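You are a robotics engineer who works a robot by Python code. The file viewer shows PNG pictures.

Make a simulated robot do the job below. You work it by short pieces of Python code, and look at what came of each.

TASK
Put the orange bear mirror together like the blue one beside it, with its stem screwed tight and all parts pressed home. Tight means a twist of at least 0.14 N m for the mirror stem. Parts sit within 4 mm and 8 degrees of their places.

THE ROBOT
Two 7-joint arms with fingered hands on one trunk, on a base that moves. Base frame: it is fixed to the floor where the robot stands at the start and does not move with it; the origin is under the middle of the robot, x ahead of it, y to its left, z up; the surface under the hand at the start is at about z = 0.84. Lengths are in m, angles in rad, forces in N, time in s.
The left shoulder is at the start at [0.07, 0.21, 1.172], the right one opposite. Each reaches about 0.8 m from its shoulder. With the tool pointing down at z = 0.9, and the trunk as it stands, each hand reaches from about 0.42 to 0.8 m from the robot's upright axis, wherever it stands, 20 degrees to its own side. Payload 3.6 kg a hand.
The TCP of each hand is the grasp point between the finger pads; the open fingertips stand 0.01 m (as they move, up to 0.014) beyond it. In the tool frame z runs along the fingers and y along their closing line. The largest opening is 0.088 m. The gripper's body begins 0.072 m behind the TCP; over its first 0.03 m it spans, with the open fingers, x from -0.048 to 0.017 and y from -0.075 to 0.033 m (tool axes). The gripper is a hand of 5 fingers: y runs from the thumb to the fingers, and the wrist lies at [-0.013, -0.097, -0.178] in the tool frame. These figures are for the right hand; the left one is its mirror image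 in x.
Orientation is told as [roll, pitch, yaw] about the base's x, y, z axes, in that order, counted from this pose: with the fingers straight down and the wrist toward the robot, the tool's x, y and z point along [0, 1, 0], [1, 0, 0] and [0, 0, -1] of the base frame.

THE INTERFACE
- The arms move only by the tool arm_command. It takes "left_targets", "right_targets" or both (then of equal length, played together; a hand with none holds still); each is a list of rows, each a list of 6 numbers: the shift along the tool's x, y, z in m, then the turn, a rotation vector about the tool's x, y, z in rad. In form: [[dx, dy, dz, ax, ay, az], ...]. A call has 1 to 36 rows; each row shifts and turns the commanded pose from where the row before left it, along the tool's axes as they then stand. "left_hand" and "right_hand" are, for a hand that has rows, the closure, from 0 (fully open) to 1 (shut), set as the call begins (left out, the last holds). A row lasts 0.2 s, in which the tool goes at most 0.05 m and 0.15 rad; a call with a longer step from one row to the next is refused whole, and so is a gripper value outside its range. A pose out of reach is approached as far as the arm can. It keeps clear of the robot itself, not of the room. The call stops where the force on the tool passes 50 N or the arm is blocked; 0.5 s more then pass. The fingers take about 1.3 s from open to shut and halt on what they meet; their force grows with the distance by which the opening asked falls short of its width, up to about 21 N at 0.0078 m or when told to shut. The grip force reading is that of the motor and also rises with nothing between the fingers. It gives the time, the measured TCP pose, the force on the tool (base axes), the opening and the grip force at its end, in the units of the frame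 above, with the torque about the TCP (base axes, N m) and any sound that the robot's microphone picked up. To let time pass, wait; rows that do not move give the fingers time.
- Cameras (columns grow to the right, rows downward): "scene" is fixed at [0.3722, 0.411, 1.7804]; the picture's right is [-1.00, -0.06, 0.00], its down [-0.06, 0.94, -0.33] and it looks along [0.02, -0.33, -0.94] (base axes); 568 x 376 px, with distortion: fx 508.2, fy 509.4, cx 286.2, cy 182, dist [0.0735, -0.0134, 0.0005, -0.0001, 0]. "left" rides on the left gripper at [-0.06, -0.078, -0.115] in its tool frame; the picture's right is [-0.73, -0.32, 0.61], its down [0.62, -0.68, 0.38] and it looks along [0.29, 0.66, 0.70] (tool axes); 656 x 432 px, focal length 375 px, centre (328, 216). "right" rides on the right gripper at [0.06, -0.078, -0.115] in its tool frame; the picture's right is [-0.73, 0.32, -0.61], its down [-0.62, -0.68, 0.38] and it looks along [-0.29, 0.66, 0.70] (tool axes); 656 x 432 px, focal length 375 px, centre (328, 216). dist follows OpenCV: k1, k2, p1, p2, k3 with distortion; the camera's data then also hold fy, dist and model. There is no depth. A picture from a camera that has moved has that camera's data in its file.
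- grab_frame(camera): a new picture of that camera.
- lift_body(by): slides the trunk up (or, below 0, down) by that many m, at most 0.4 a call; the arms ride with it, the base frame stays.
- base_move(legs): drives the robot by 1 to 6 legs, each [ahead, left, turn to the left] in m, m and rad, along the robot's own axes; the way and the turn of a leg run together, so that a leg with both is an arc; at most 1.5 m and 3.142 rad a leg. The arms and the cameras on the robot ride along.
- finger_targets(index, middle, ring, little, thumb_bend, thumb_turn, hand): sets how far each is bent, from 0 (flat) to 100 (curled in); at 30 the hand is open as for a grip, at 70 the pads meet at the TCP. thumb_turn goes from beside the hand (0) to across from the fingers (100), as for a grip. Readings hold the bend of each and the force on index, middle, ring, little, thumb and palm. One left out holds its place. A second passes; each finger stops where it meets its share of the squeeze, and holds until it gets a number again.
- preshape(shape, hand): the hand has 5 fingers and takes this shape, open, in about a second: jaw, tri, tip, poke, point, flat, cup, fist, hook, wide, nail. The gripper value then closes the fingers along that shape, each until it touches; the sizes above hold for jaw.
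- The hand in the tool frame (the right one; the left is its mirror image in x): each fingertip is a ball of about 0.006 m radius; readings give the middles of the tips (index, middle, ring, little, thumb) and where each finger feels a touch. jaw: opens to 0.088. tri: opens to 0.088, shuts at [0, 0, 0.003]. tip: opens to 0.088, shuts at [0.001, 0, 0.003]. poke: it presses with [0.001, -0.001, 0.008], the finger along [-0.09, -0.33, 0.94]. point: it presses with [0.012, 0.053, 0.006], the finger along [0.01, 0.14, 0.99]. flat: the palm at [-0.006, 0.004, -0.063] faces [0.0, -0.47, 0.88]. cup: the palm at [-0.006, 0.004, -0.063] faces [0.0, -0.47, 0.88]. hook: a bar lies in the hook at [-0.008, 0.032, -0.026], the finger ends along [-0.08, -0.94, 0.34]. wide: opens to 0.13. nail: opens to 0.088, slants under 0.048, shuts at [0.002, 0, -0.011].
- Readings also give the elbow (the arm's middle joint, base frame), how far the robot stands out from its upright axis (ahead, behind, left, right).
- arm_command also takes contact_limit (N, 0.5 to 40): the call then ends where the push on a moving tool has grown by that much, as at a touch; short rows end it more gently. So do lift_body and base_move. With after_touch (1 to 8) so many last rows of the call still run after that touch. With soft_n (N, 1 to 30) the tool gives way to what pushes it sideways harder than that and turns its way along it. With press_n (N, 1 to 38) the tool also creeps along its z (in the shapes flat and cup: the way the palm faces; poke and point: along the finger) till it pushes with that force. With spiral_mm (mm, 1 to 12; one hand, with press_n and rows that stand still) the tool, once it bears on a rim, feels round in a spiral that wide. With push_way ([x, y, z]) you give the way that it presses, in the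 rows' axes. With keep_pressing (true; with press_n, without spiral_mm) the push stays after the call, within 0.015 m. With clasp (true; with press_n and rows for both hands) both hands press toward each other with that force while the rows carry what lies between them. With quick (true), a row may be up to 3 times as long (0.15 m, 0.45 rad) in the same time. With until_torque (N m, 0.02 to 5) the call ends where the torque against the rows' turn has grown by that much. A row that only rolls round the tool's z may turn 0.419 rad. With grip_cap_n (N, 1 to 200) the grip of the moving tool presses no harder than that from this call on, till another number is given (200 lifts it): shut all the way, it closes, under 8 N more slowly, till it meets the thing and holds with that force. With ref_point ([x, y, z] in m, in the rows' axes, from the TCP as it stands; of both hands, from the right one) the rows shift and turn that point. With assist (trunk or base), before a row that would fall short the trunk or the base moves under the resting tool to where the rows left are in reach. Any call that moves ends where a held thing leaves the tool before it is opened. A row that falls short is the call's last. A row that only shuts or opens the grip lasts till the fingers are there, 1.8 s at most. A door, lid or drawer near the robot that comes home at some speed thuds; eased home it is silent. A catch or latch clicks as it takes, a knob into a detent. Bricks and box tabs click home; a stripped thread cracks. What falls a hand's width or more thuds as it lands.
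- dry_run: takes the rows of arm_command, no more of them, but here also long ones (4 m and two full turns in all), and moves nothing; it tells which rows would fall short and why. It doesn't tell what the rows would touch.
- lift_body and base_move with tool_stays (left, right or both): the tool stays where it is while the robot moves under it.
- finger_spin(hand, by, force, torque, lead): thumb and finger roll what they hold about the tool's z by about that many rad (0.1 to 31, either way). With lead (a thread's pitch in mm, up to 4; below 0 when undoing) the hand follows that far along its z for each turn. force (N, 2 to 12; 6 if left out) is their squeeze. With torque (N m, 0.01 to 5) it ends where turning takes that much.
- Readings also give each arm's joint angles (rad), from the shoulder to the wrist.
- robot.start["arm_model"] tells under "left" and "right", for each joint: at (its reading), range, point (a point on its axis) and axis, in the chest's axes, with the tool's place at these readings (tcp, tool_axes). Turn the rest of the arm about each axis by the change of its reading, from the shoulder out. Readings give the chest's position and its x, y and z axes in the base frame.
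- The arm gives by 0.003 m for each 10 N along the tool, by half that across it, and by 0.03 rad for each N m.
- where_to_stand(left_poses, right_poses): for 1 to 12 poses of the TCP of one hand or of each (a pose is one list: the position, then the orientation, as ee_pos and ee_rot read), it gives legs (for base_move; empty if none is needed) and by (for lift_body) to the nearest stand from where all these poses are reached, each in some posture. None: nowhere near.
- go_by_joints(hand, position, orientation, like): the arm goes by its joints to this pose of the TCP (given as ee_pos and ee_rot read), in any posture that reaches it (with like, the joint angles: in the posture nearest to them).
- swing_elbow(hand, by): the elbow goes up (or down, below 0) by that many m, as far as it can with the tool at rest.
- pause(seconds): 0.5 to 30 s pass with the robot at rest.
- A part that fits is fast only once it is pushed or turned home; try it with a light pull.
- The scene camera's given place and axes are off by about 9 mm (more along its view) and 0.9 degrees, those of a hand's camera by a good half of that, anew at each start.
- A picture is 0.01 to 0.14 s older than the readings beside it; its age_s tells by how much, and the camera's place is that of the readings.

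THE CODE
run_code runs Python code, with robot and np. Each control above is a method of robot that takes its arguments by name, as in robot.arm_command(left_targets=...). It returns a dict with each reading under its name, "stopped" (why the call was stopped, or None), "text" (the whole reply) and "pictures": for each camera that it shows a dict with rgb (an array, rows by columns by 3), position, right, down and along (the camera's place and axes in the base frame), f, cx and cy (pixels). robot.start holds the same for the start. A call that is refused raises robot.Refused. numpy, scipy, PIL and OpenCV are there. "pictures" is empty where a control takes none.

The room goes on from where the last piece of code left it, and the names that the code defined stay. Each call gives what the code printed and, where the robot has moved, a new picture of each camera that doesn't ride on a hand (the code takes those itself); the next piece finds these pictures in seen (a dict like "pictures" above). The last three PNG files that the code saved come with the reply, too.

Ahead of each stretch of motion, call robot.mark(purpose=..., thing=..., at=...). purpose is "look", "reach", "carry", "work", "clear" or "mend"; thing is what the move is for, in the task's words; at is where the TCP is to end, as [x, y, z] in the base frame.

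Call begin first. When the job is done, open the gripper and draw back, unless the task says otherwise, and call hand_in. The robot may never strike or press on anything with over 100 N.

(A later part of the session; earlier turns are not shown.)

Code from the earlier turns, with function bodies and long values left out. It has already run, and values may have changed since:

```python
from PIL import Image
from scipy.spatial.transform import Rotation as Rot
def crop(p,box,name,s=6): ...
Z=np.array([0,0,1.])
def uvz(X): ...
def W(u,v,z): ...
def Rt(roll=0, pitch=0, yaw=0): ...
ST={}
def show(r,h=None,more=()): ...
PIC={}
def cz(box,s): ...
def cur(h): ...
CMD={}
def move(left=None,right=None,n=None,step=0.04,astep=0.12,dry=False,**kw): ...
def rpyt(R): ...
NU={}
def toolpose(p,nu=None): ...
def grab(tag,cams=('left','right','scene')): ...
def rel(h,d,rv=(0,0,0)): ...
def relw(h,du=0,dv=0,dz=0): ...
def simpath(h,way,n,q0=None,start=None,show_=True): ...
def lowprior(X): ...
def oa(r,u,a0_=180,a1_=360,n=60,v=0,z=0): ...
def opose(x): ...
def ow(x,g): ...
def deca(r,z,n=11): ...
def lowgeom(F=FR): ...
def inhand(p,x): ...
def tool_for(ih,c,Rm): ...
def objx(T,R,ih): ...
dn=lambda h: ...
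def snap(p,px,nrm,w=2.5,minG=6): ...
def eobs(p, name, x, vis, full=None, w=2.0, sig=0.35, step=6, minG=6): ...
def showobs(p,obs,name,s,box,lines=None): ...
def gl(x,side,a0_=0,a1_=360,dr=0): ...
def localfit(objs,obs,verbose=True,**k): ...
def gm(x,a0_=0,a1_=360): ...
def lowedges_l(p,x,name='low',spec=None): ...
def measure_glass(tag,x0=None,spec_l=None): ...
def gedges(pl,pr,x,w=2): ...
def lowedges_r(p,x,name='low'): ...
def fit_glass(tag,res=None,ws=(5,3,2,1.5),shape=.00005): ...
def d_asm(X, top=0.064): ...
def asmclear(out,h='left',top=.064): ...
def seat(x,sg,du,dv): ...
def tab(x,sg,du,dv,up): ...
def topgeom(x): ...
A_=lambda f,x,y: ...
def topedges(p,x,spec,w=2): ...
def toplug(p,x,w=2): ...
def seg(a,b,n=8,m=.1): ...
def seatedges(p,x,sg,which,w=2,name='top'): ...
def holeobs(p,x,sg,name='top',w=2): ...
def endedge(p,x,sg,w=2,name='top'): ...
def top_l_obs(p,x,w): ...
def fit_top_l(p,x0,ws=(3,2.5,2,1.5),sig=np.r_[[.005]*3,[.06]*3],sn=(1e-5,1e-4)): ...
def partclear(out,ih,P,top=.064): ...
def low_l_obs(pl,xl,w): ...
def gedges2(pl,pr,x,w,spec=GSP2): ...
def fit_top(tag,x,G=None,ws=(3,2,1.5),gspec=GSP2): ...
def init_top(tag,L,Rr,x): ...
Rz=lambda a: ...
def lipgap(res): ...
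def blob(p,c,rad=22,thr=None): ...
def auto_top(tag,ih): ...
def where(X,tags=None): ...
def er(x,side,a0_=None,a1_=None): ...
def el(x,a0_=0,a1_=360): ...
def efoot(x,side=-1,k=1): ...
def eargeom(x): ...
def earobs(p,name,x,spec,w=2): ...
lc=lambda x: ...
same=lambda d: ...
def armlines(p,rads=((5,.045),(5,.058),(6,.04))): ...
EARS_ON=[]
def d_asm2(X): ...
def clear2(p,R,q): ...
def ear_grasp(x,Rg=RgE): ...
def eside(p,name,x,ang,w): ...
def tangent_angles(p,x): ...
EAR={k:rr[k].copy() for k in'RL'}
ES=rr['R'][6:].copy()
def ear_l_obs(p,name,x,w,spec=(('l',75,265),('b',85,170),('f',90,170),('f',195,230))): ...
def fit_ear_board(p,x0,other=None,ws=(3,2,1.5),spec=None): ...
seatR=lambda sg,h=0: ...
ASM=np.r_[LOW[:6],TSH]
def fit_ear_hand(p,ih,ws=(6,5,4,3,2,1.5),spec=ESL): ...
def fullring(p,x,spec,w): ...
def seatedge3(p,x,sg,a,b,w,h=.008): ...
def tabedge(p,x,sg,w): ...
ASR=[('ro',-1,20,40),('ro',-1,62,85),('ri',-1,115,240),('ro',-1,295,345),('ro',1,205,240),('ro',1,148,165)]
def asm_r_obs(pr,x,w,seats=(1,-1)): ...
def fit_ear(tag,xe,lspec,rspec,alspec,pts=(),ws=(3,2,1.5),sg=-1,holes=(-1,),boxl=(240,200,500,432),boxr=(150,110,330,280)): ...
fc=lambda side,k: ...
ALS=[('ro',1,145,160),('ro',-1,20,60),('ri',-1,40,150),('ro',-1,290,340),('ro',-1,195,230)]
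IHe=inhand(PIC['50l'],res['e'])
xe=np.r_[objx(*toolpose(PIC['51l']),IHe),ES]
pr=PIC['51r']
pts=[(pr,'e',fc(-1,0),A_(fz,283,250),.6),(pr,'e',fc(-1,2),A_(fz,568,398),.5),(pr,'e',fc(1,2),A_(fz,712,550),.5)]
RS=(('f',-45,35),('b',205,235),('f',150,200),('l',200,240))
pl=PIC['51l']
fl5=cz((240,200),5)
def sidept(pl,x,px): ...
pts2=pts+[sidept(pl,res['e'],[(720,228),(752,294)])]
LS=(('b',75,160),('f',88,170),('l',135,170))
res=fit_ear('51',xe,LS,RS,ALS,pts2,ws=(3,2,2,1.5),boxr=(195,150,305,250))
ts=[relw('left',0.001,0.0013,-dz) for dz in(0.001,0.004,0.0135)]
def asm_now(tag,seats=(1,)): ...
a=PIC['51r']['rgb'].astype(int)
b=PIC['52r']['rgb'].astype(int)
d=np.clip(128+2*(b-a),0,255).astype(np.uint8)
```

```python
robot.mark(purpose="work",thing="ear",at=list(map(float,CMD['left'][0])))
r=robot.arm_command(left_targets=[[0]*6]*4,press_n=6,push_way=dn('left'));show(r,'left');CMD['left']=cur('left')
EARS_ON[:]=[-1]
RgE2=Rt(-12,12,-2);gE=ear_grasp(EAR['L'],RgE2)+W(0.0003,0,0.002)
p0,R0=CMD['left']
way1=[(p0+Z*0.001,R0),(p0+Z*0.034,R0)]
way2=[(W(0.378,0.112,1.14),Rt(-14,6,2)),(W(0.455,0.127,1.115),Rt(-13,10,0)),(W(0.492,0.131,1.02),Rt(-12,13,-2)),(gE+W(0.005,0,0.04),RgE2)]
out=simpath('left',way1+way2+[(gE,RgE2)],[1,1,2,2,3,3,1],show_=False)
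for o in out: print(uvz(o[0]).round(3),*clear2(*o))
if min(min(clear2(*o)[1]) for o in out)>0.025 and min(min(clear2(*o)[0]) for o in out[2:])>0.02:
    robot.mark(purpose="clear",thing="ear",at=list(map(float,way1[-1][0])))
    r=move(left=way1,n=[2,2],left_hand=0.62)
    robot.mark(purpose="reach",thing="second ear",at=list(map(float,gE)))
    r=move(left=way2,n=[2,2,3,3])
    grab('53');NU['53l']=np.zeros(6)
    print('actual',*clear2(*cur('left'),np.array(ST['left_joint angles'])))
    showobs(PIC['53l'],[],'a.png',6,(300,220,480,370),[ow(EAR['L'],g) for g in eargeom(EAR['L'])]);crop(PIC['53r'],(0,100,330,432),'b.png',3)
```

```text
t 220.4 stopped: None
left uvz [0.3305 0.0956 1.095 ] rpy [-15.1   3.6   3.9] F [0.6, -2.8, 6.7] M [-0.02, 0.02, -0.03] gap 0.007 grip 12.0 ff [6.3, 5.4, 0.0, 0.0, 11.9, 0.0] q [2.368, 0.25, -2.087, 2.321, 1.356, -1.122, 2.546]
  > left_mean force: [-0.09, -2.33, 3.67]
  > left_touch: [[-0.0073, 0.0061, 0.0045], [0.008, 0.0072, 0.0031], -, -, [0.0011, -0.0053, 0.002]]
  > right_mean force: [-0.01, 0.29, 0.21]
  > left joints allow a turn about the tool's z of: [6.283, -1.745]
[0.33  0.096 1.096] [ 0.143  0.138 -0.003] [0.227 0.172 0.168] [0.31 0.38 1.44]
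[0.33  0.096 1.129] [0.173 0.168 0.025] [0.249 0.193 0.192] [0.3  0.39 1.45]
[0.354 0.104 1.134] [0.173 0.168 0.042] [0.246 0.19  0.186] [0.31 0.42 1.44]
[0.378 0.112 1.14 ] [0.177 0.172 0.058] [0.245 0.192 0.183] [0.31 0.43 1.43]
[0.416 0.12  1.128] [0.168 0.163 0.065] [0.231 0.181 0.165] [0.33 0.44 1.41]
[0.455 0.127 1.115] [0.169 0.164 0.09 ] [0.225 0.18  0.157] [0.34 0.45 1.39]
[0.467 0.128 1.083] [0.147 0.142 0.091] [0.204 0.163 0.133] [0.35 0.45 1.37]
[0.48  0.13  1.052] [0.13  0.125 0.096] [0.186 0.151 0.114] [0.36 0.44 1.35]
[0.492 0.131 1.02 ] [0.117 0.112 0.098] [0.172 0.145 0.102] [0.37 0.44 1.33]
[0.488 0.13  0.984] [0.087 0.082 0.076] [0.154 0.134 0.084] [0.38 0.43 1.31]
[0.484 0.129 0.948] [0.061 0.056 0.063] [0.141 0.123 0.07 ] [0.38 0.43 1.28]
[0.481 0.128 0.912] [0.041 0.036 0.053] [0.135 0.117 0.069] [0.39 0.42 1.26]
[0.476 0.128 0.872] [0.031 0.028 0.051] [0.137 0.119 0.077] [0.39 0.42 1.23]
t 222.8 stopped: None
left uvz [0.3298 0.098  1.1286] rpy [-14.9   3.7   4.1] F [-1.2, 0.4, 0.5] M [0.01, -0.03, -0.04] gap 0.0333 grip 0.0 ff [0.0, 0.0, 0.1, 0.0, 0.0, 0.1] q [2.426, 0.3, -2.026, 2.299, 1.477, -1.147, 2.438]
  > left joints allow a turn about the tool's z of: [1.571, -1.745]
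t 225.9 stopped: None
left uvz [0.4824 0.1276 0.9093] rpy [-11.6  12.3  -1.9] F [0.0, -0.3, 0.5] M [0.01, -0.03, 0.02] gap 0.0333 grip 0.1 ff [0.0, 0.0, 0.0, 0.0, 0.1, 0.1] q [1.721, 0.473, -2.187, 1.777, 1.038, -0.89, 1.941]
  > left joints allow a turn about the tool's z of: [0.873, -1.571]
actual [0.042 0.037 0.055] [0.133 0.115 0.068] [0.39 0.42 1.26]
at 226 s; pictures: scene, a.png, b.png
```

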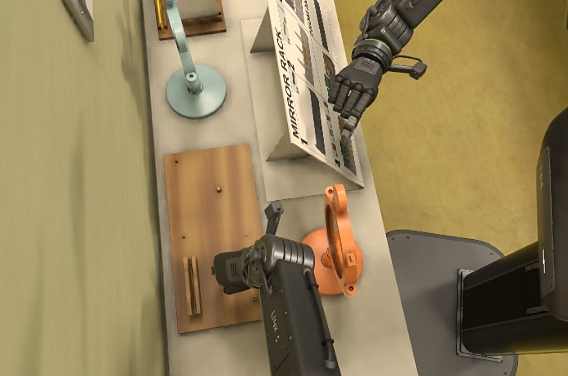

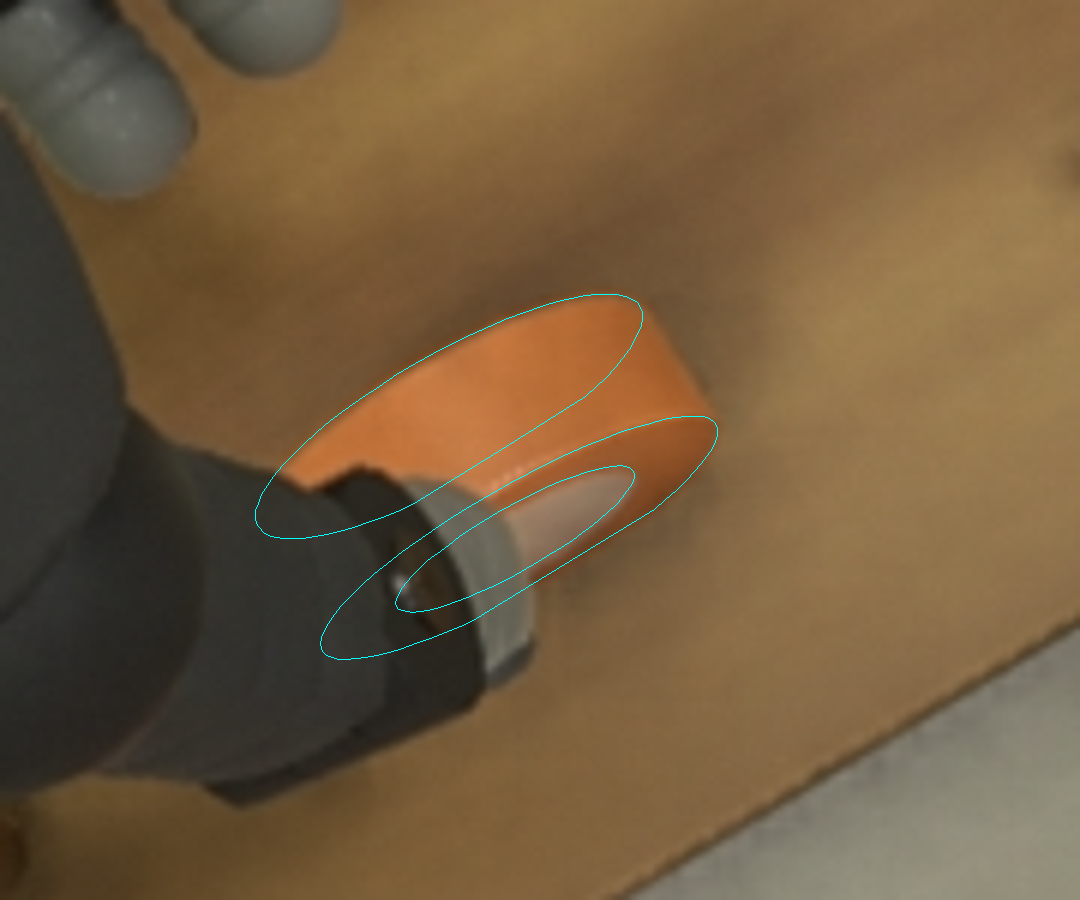

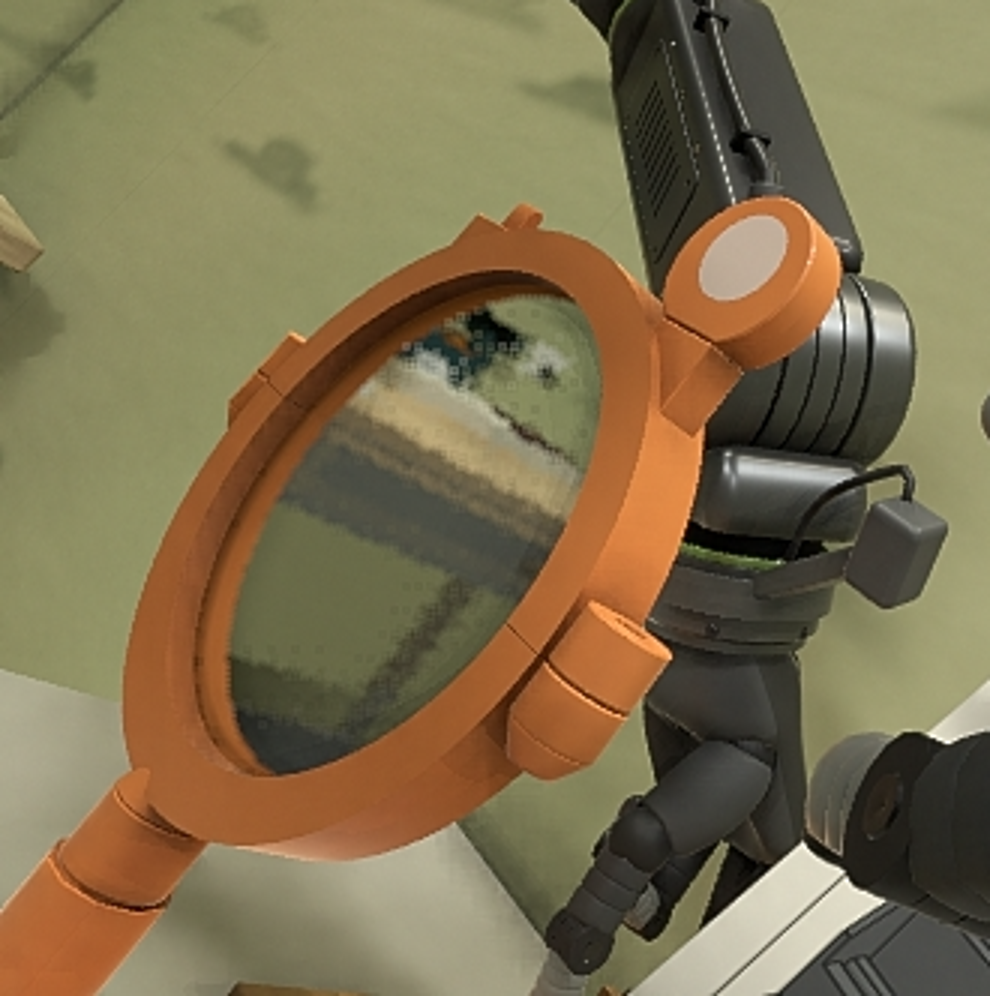

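```python
Tp,Rp=toolpose(PIC['53l']);print(uvz(Tp),uvz(CMD['left'][0]));CMD['left']=(0.7*Tp+0.3*CMD['left'][0],CMD['left'][1])
r=move(left=[(gE+W(0,0,0.02),RgE2),(gE,RgE2)],n=[2,3],contact_limit=3)
grab('54',('left',));p=PIC['54l']
xe=fit_ear_board(p,EAR['L'],ws=(4,3,2,1.5))
print('actual',*clear2(*cur('left'),np.array(ST['left_joint angles'])))
```

```text
[0.4823 0.1274 0.9078] [0.4808 0.1278 0.9121]
t 227.9 stopped: None
left uvz [0.4748 0.1299 0.8723] rpy [-11.6  12.4  -1.9] F [-0.5, 0.2, 0.0] M [0.0, 0.0, 0.0] gap 0.0333 grip 0.2 ff [0.0, 0.1, 0.0, 0.0, 0.0, 0.1] q [1.63, 0.463, -2.196, 1.751, 0.935, -0.876, 1.998]
  > left joints allow a turn about the tool's z of: [2.443, -1.571]
cost 12.1
54l:0.5 54l:0.2 54l:0.2 54l:0.5 54l:0.4
e [0.4739 0.1273 0.8494] [-0.01 -0.07 -0.27] [0.0184 0.0058 0.016  0.011  0.0182] sd [0.2 0.2 0.2] [0.11 0.11 0.38]
nu {'54l': [-0.5, 0.0, 0.4, -0.0, 0.1, -0.0]}
grip point in tool [-2.2 -0.6  4.1]
actual [0.03  0.026 0.051] [0.138 0.12  0.077] [0.39 0.42 1.23]
at 228 s; pictures: scene, a.png
```

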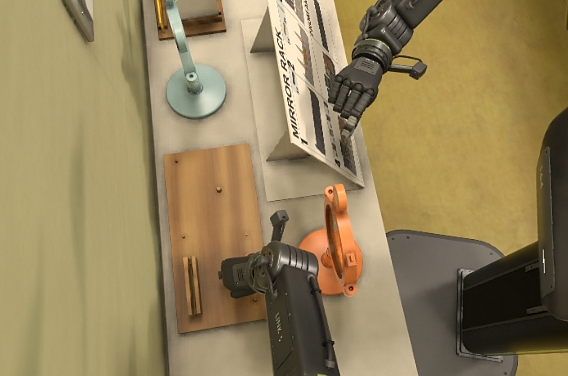

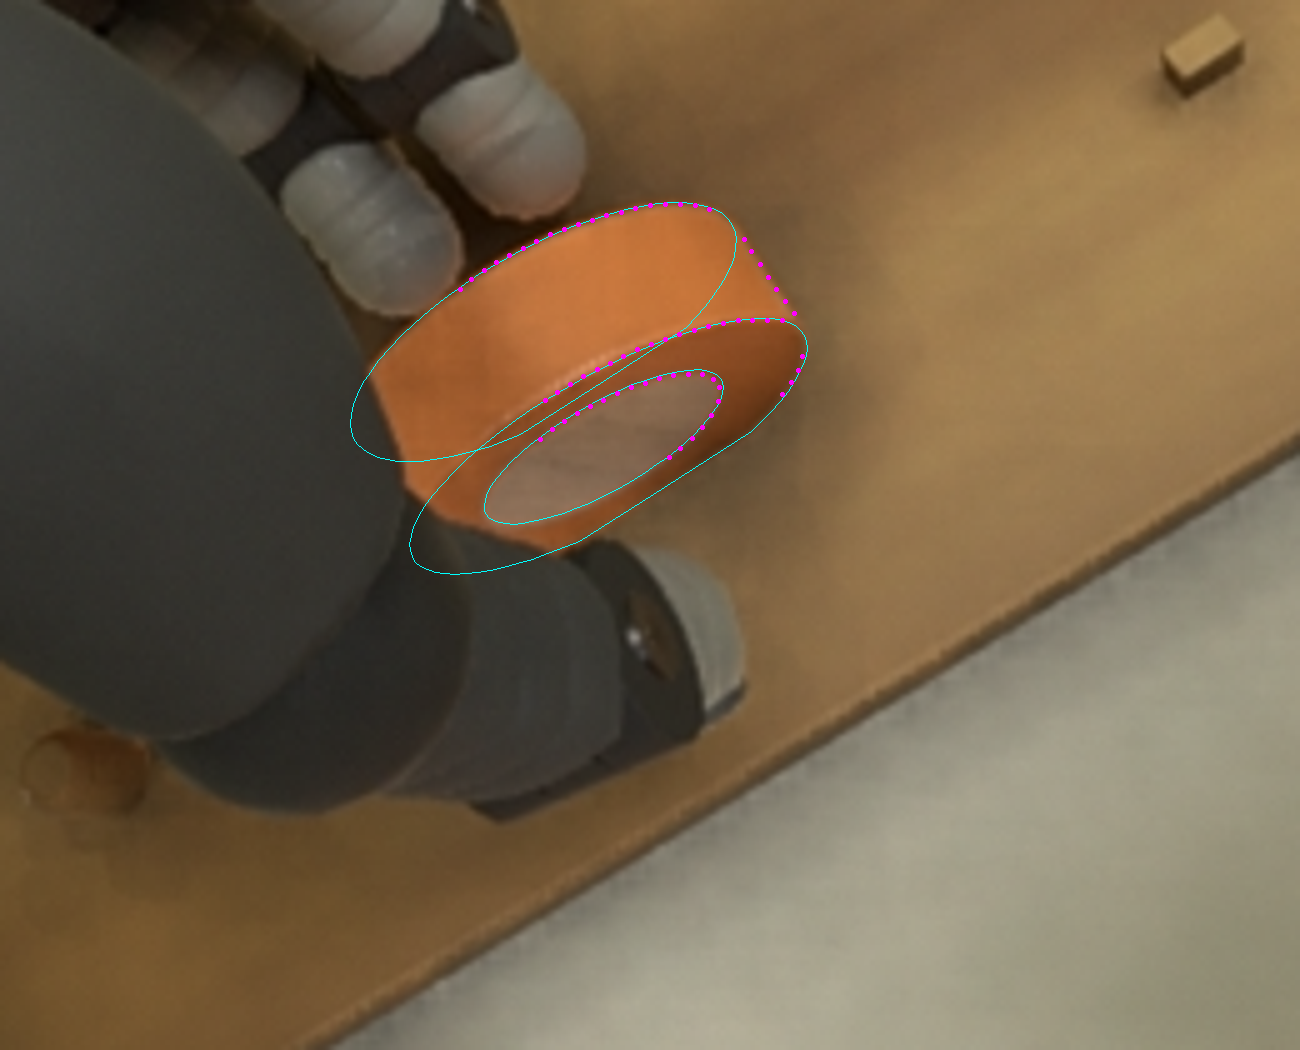

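```python
t1=rel('left',[-0.0024,-0.0008,0.0012])
IHe0=(np.array(IHe[0]),IHe[1].copy())
r=move(left=[t1,t1],n=[1,3],left_hand=1.0)
robot.mark(purpose="carry",thing="second ear",at=list(map(float,seatR(1,.021)[0])))
r=move(left=[relw('left',0,0,0.016)],n=[3],contact_limit=3)
grab('55',('left',));p=PIC['55l']
ih=inhand(PIC['54l'],xe);R_=ih[1];gp=np.array([0.0005,0.001,0.0028]);Rn=R_@Rot.from_euler('xyz',[0,5,-5],degrees=True).as_matrix()
ih=(gp-Rn@[0,0,.018],Rn)
xe=fit_ear_hand(p,ih)
```

```text
t 229.4 stopped: None
left uvz [0.4746 0.1281 0.8727] rpy [-11.6  12.3  -1.9] F [0.7, 0.5, -0.3] M [0.01, 0.0, 0.0] gap 0.0084 grip 11.5 ff [3.5, 2.3, 0.0, 0.0, 4.9, 0.0] q [1.628, 0.457, -2.192, 1.747, 0.934, -0.88, 2.002]
  > left_mean force: [0.48, 0.39, 0.27]
  > left_touch: [[-0.007, 0.0042, 0.0052], [0.0088, 0.0061, 0.0036], -, -, [0.0002, -0.0084, 0.0016]]
  > right_mean force: [0.08, 0.11, -0.08]
  > left joints allow a turn about the tool's z of: [2.443, -1.571]
t 230.5 stopped: None
left uvz [0.4718 0.1284 0.8883] rpy [-11.6  12.4  -1.9] F [-0.5, -0.1, -0.9] M [-0.01, 0.03, -0.03] gap 0.0072 grip 11.8 ff [6.1, 4.8, 0.0, 0.0, 11.0, 0.0] q [1.658, 0.471, -2.176, 1.78, 0.962, -0.902, 1.988]
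  > left_touch: [[-0.0067, 0.0046, 0.0049], [0.0066, 0.0061, 0.0048], -, -, [0.0, -0.0074, 0.0021]]
  > left joints allow a turn about the tool's z of: [2.443, -1.571]
cost 41.4
55l:0.5 55l:0.7 55l:0.0 55l:0.8 55l:0.7
e [0.463  0.1252 0.8796] [0.46 9.14 4.33] [0.0184 0.0058 0.016  0.011  0.0182] sd [0.52 0.35 1.  ] [1.14 0.55 0.97]
nu {'55l': [0.0, 0.0, -0.0, -0.0, -0.0, -0.0]}
grip point in tool [-3.4 -8.7 -8. ]
at 230 s; pictures: scene, a.png
```

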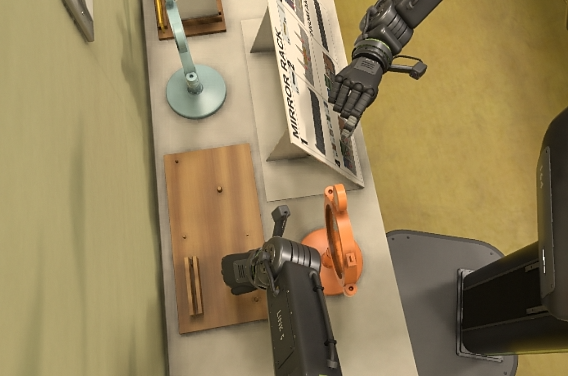

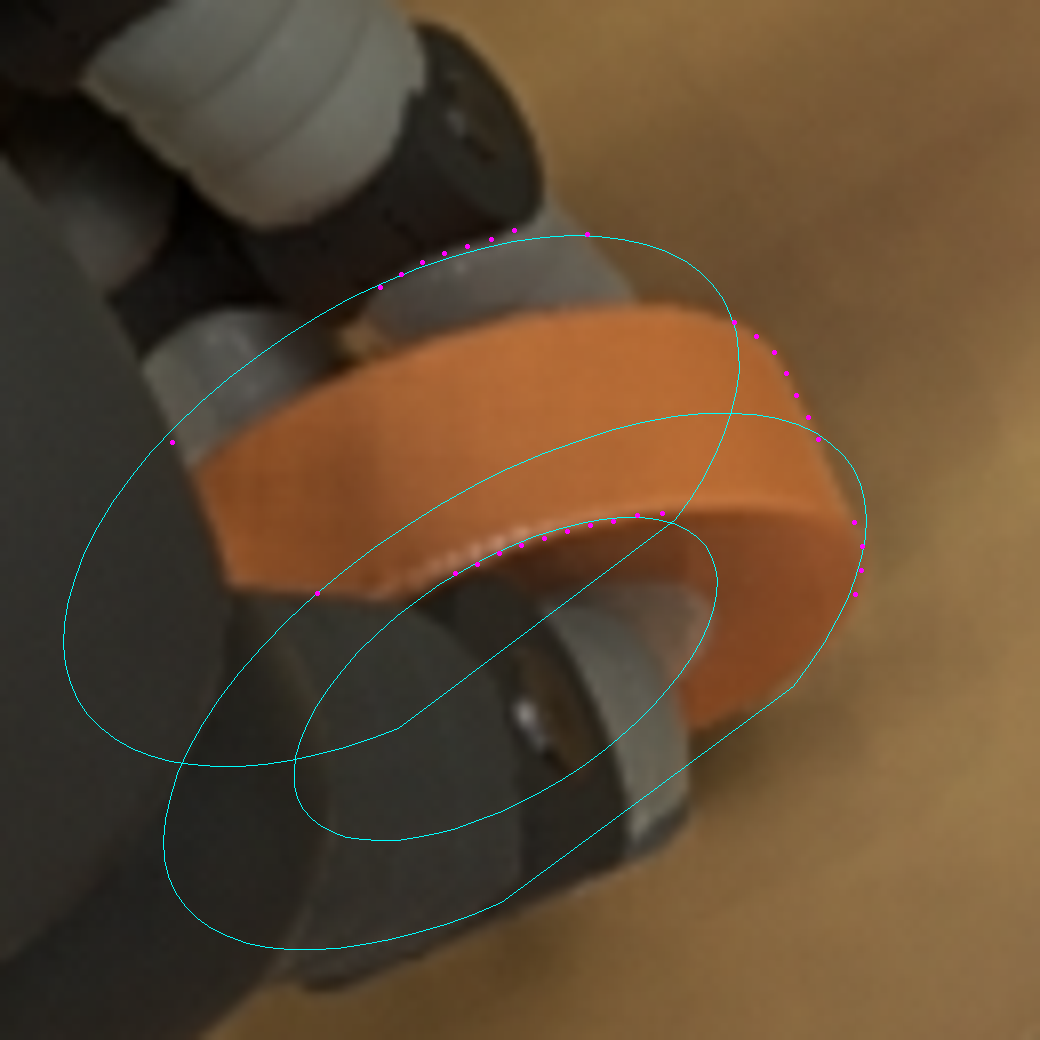

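```python
gp=np.array([-0.0003,-0.0013,0.0028]);Rn=R_@Rot.from_euler('xyz',[0,6,-7],degrees=True).as_matrix()
xe=fit_ear_hand(p,(gp-Rn@[0,0,.018],Rn),ws=(4,3,2,1.5))
IHe=inhand(p,xe)
tg=tool_for(IHe,*seatR(1,.016));print(uvz(tg[0]),rpyt(tg[1]))
```

```text
cost 13.1
55l:0.5 55l:0.2 55l:0.4 55l:0.4 55l:0.4
e [0.4697 0.1262 0.8663] [-0.1   2.76 -8.9 ] [0.0184 0.0058 0.016  0.011  0.0182] sd [0.39 0.35 0.94] [1.17 0.37 0.6 ]
nu {'55l': [0.0, 0.0, -0.0, 0.0, -0.0, -0.0]}
grip point in tool [ 0.2 -1.4  3.4]
[0.3313 0.184  1.1111] [-11.78   9.56   7.4 ]
at 230 s; pictures: a.png
```

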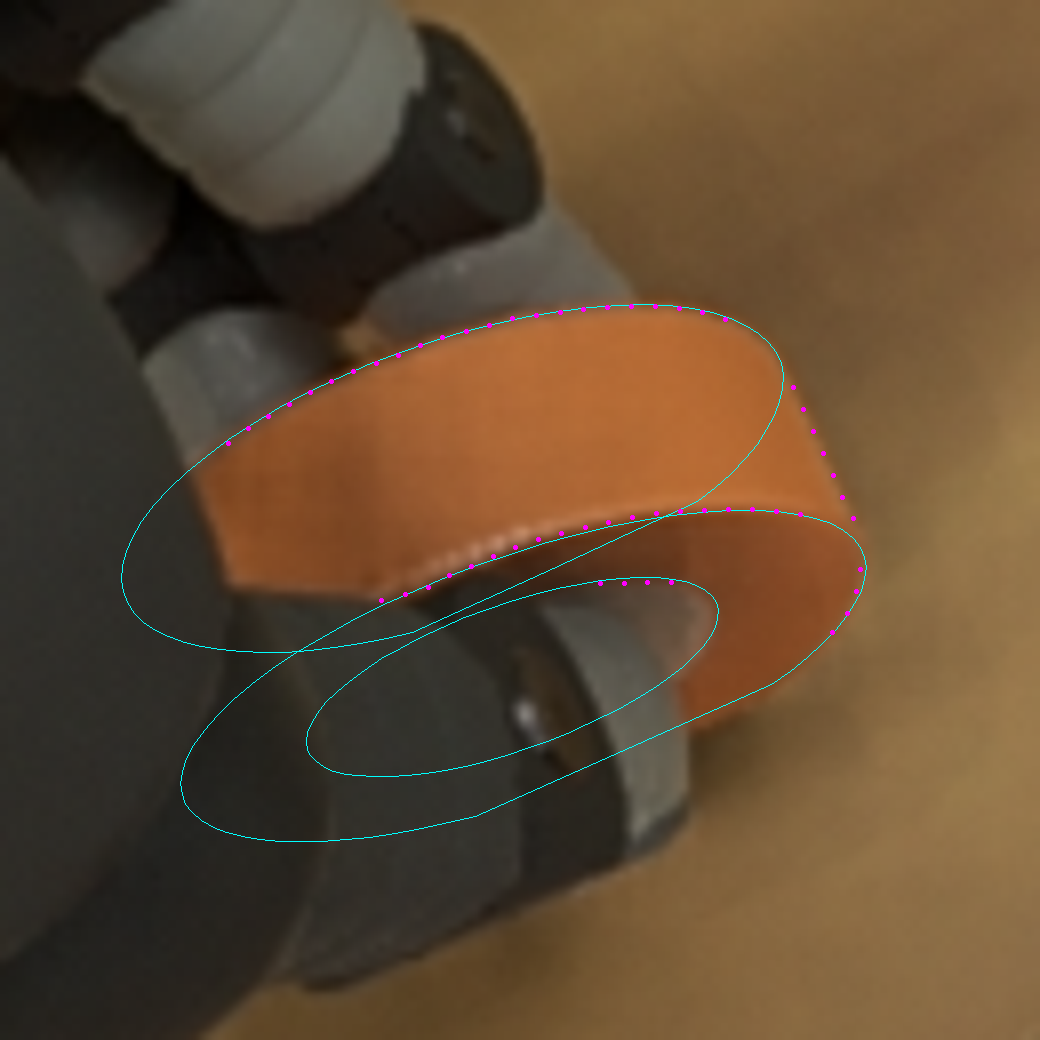

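```python
gp=IHe[0]+IHe[1]@[0,0,.018];Rn=IHe[1]@Rot.from_euler('xyz',[0,2.5,4],degrees=True).as_matrix();IHe=(gp-Rn@[0,0,.018],Rn)
tg=tool_for(IHe,*seatR(1,.0155));Rp=tg[1];print(uvz(tg[0]),rpyt(tg[1]))
way=[(W(0.484,0.138,0.95),Rt(-12,12,0)),(W(0.478,0.16,1.04),Rt(-12,11,1)),(W(0.44,0.178,1.11),Rt(-12,9,2)),(tg[0]+W(0.045,0,0.016),Rp),(tg[0]+W(0.01,0,0.009),Rp),(tg[0]+W(0.0015,0,0),Rp)]
n=[2,2,2,2,1,2]
out=simpath('left',way,n,show_=False)
for o in out: print(uvz(o[0]).round(3),*clear2(*o),round(d_asm2(o[0]+o[1]@IHe[0]),3))
if min(min(clear2(*o)[1]) for o in out)>0.025 and min(min(clear2(*o)[0]) for o in out)>0.015:
    r=move(left=way,n=n)
    if r:
        grab('56');NU['56r']=NU['46r'].copy();NU['56l']=np.zeros(6)
        xe=np.r_[objx(*toolpose(PIC['56l']),IHe),ES]
        ln=[ow(ASM,g) for g in topgeom(ASM)]+[ow(xe,g) for g in eargeom(xe)]
        showobs(PIC['56l'],[],'a.png',4,(280,140,620,400),ln);crop(PIC['56r'],(140,110,240,200),'b.png',12)
```

```text
[0.3312 0.1839 1.1107] [-11.9    7.06   3.39]
[0.479 0.132 0.919] [0.041 0.036 0.052] [0.137 0.119 0.07 ] [0.39 0.43 1.25] 0.132
[0.484 0.138 0.95 ] [0.059 0.054 0.063] [0.147 0.129 0.077] [0.39 0.45 1.27] 0.136
[0.481 0.149 0.995] [0.086 0.081 0.073] [0.17  0.148 0.099] [0.38 0.47 1.29] 0.138
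[0.478 0.16  1.04 ] [0.121 0.116 0.091] [0.199 0.169 0.126] [0.37 0.48 1.31] 0.136
[0.459 0.169 1.075] [0.144 0.139 0.08 ] [0.224 0.187 0.15 ] [0.36 0.5  1.33] 0.117
[0.44  0.178 1.11 ] [0.172 0.167 0.084] [0.253 0.211 0.179] [0.34 0.51 1.35] 0.097
[0.408 0.181 1.118] [0.176 0.171 0.07 ] [0.264 0.219 0.189] [0.33 0.51 1.37] 0.069
[0.376 0.184 1.127] [0.186 0.181 0.067] [0.278 0.231 0.204] [0.32 0.51 1.38] 0.044
[0.341 0.184 1.12 ] [0.186 0.181 0.044] [0.285 0.237 0.213] [0.32 0.5  1.4 ] 0.016
[0.337 0.184 1.115] [0.183 0.178 0.039] [0.284 0.236 0.212] [0.32 0.49 1.4 ] 0.011
[0.333 0.184 1.111] [0.18  0.175 0.033] [0.283 0.235 0.211] [0.32 0.49 1.41] 0.005
t 233.2 stopped: None
left uvz [0.3316 0.1858 1.1122] rpy [-11.9   7.3   3.4] F [-0.3, 0.4, 0.9] M [0.0, 0.02, -0.04] gap 0.007 grip 12.2 ff [6.5, 4.5, 0.0, 0.0, 10.9, 0.0] q [2.388, 0.63, -2.061, 2.503, 1.436, -1.225, 2.283]
  > left_touch: [[-0.0078, 0.0042, 0.0042], [0.0064, 0.0053, 0.0033], -, -, [-0.0016, -0.0078, 0.002]]
  > left joints allow a turn about the tool's z of: [0.0, -1.92]
at 233 s; pictures: scene, a.png, b.png
```

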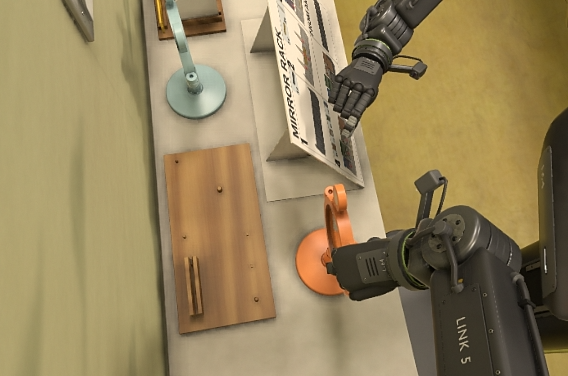

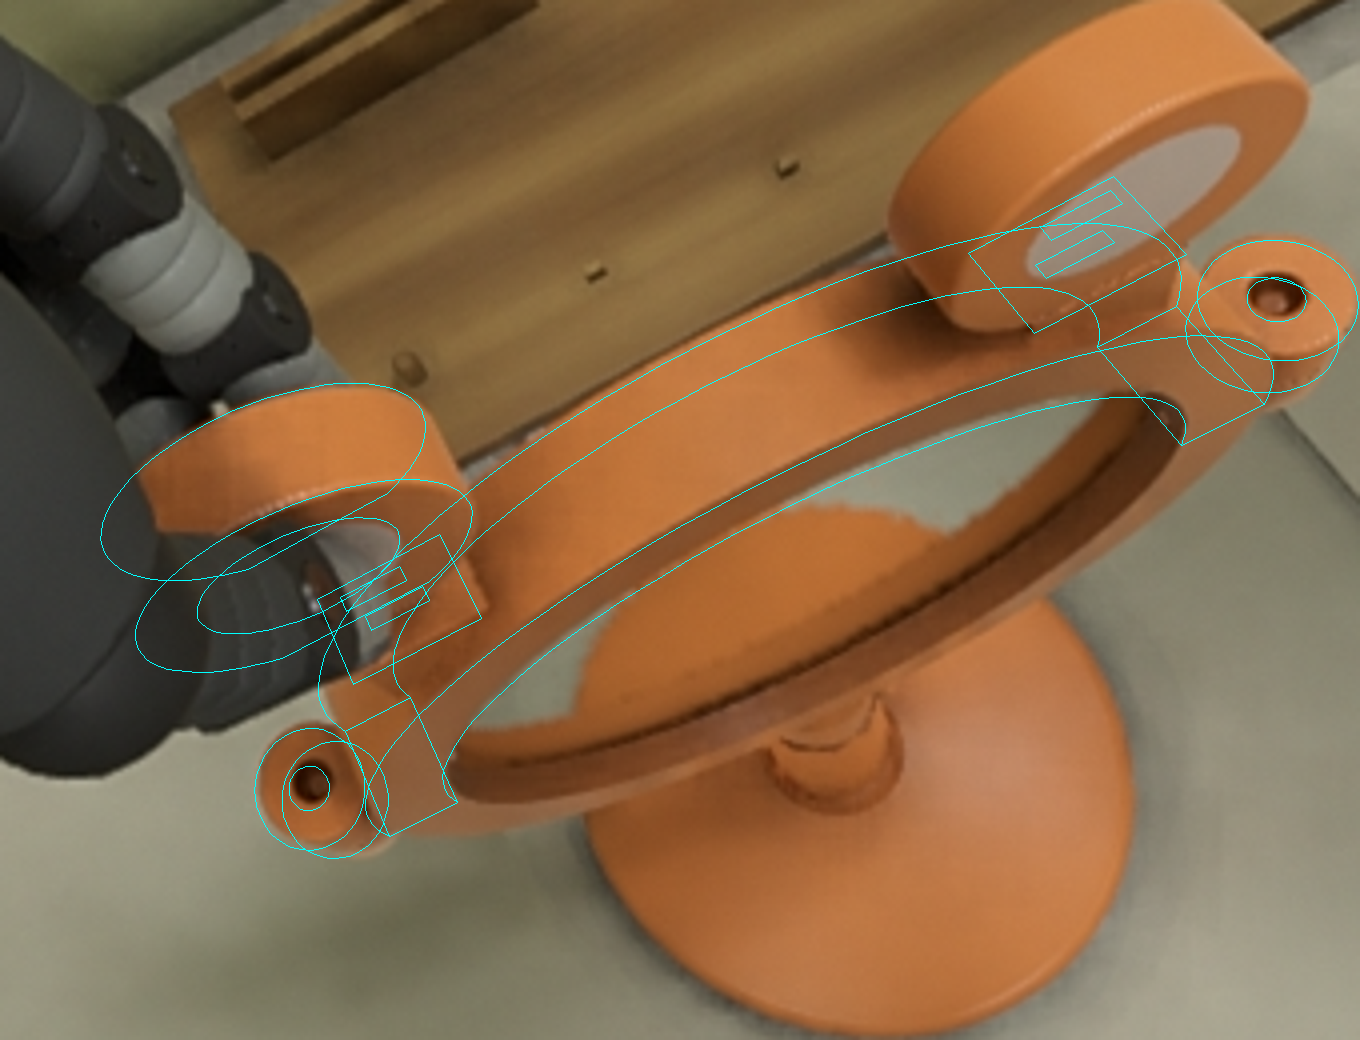

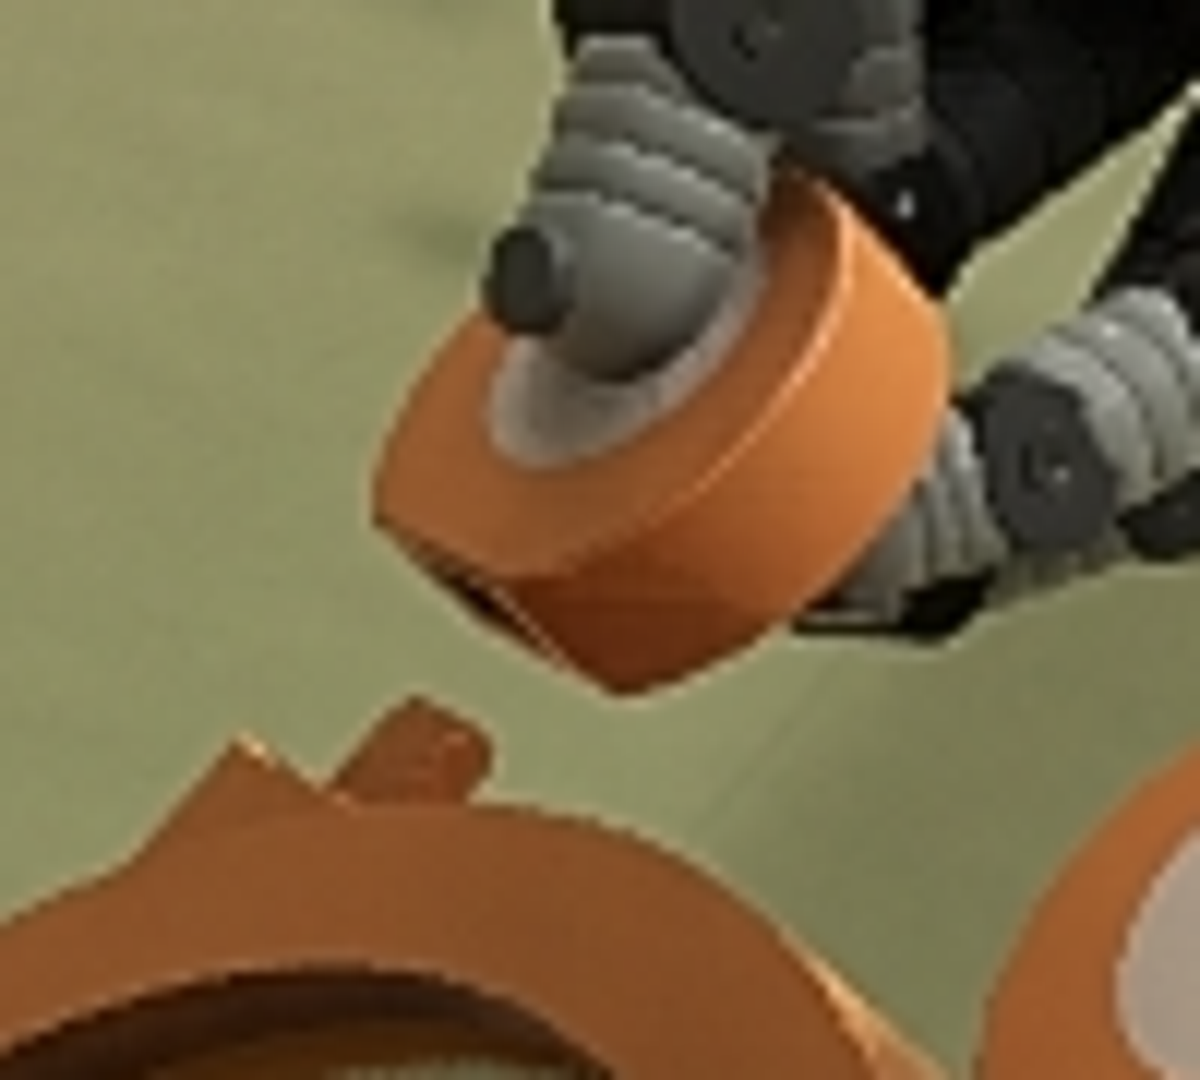

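```python
fz=cz((140,110),12);pr=PIC['56r'];pl=PIC['56l']
pts=[(pr,'e',fc(-1,0),A_(fz,372,514),.6),(pr,'e',fc(-1,2),A_(fz,500,582),.6),(pr,'e',fc(1,2),A_(fz,620,698),.5)]
LS=(('b',75,160),('f',88,165),('l',135,170));RS=(('f',-45,5),('b',160,235),('f',120,200),('l',190,240))
ALS2=[('ro',1,75,110),('ri',-1,35,150),('ro',-1,300,345),('ro',-1,195,235)]
def asm_r_obs(pr,x,w,seats=(1,-1)):
    o=fullring(pr,x,ASR,w)+seatedge3(pr,x,-1,1,-1,w,.012)+seatedge3(pr,x,1,-1,1,w,.010)
    return o
res=fit_ear('56',xe,LS,RS,ALS2,pts,ws=(3,3,2,1.5),sg=1,holes=(1,-1),boxl=(280,170,540,380),boxr=(130,100,290,240))
showobs(pr,pts,'b.png',12,(140,110,240,200),[ow(res['top'],g) for g in topgeom(res['top'])]+[ow(res['e'],g) for g in eargeom(res['e'])])
```

```text
cost 23.0
56r:0.1 56r:0.1 56r:0.1 56r:0.1 56r:0.1 56r:0.2 56r:0.3 56r:0.3 56l:0.3 56l:0.2 56l:0.1 56l:0.1 56l:0.3 56l:0.3 56l:0.4 56l:0.1 56l:0.4 56l:0.3 56r:0.2 56r:0.2 56r:0.6 56r:0.1 56r:0.3 56r:0.3 56r:0.1
e [0.3279 0.1852 1.091 ] [ 0.03  2.94 -1.22] [0.0184 0.0058 0.016  0.011  0.0182] sd [0.35 0.48 0.38] [1.22 0.49 0.31]
top [0.3301 0.1399 1.0103] [-0.06 -0.01  0.5 ] [0.0119 0.0433 0.0638 0.0059 0.0087 0.001  0.004  0.0095] sd [0.29 0.29 0.29] [0.1  0.08 0.08]
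nu {'56l': [-0.8, 0.4, 0.2, 0.0, 0.0, -0.0], '56r': [0.8, -0.9, -2.4, -0.1, -0.2, -0.2]}
foot rel seat [-1.81  1.97 17.01] rot [ 0.1  3.  -1.7]
at 233 s; pictures: a.png, b.png
```

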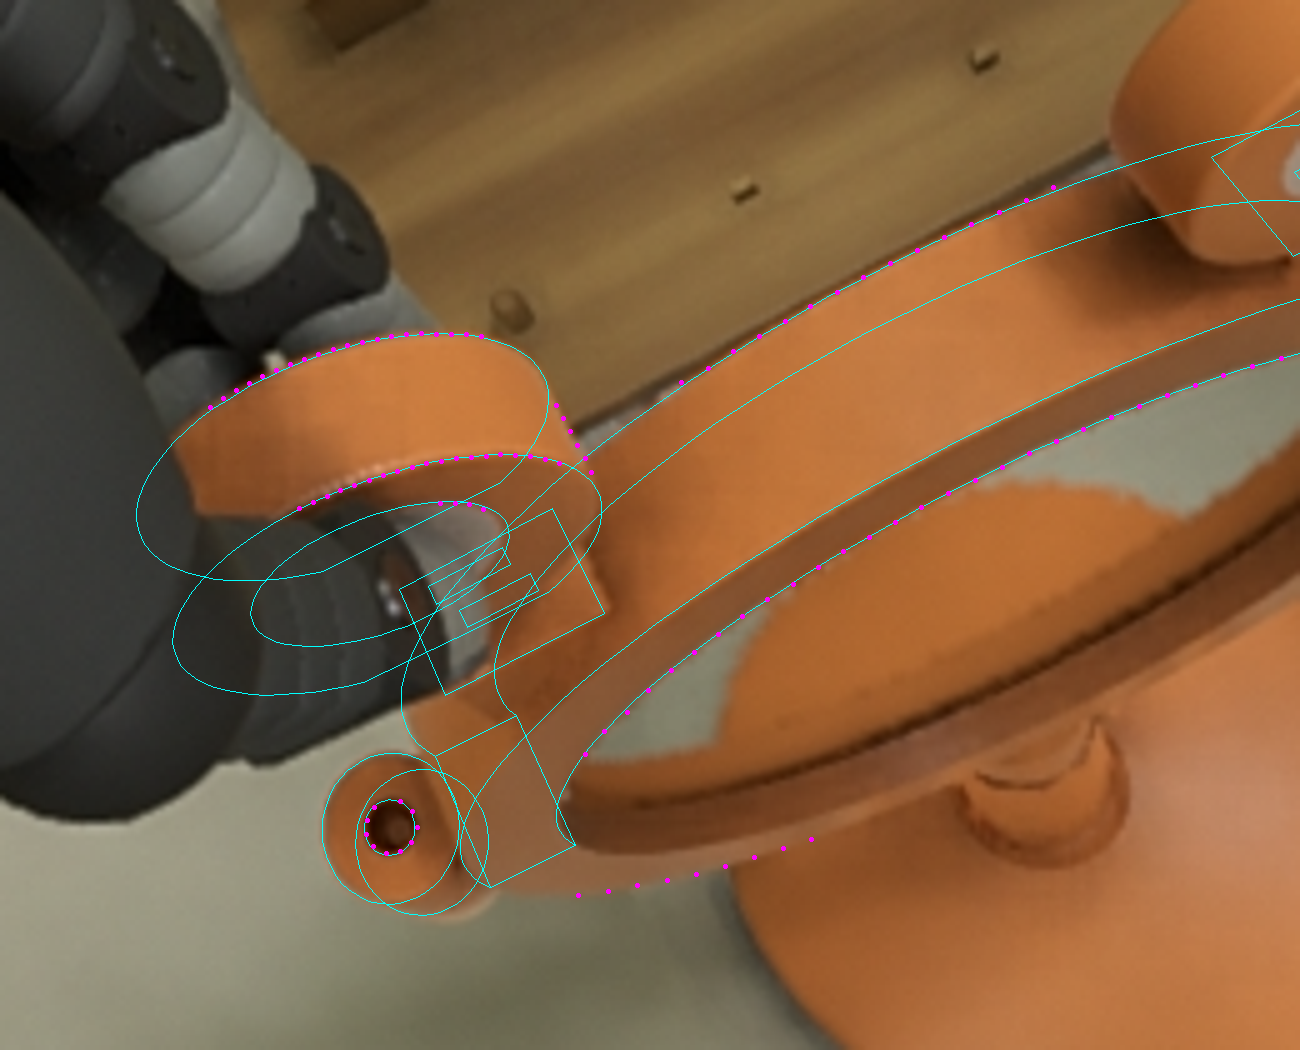

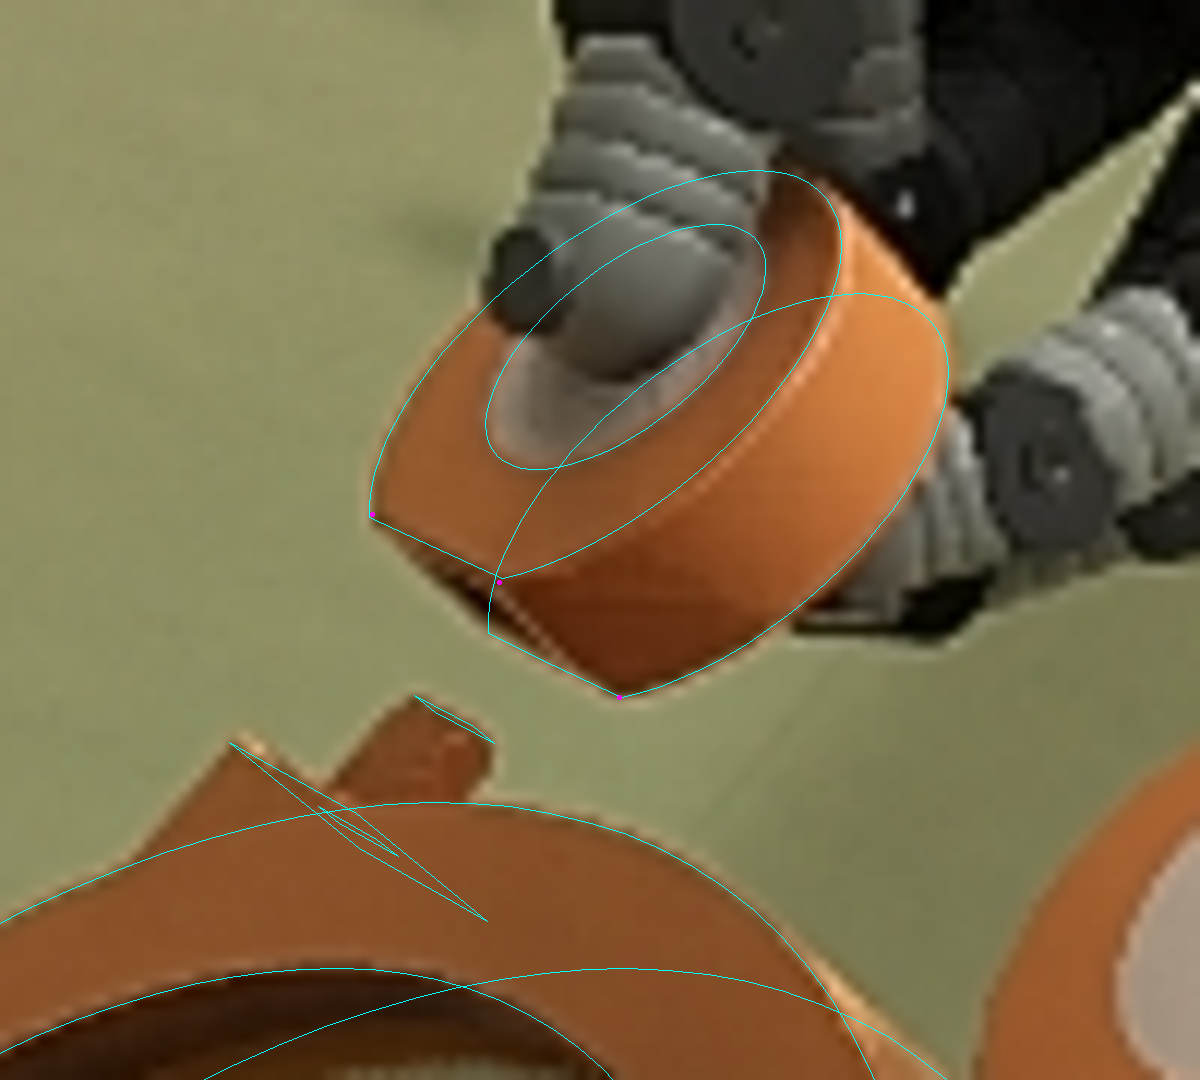

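```python
IHe=inhand(PIC['56l'],res['e']);CMD['left']=toolpose(PIC['56l'])
c,Rm=seatR(1,.012);tg=tool_for(IHe,c+W(0,-0.0004,0),Rm);print(uvz(tg[0]),rpyt(tg[1]))
r=move(left=[tg],n=[2])
grab('57',('left','right'));NU['57l']=np.zeros(6)
crop(PIC['57r'],(140,110,240,200),'b.png',12)
```

```text
[0.3316 0.1841 1.1077] [-12.16   4.22   5.2 ]
t 234.3 stopped: None
left uvz [0.332  0.1825 1.1093] rpy [-11.5   4.4   5.3] F [0.3, 0.0, -1.0] M [-0.03, 0.0, 0.02] gap 0.0069 grip 12.4 ff [6.2, 4.8, 0.0, 0.0, 10.9, 0.1] q [2.423, 0.552, -2.1, 2.512, 1.4, -1.222, 2.384]
  > left_touch: [[-0.0075, 0.0045, 0.0037], [0.0072, 0.0049, 0.003], -, -, [-0.0002, -0.0076, 0.0019]]
  > left joints allow a turn about the tool's z of: [0.0, -1.92]
at 234 s; pictures: scene, b.png
```

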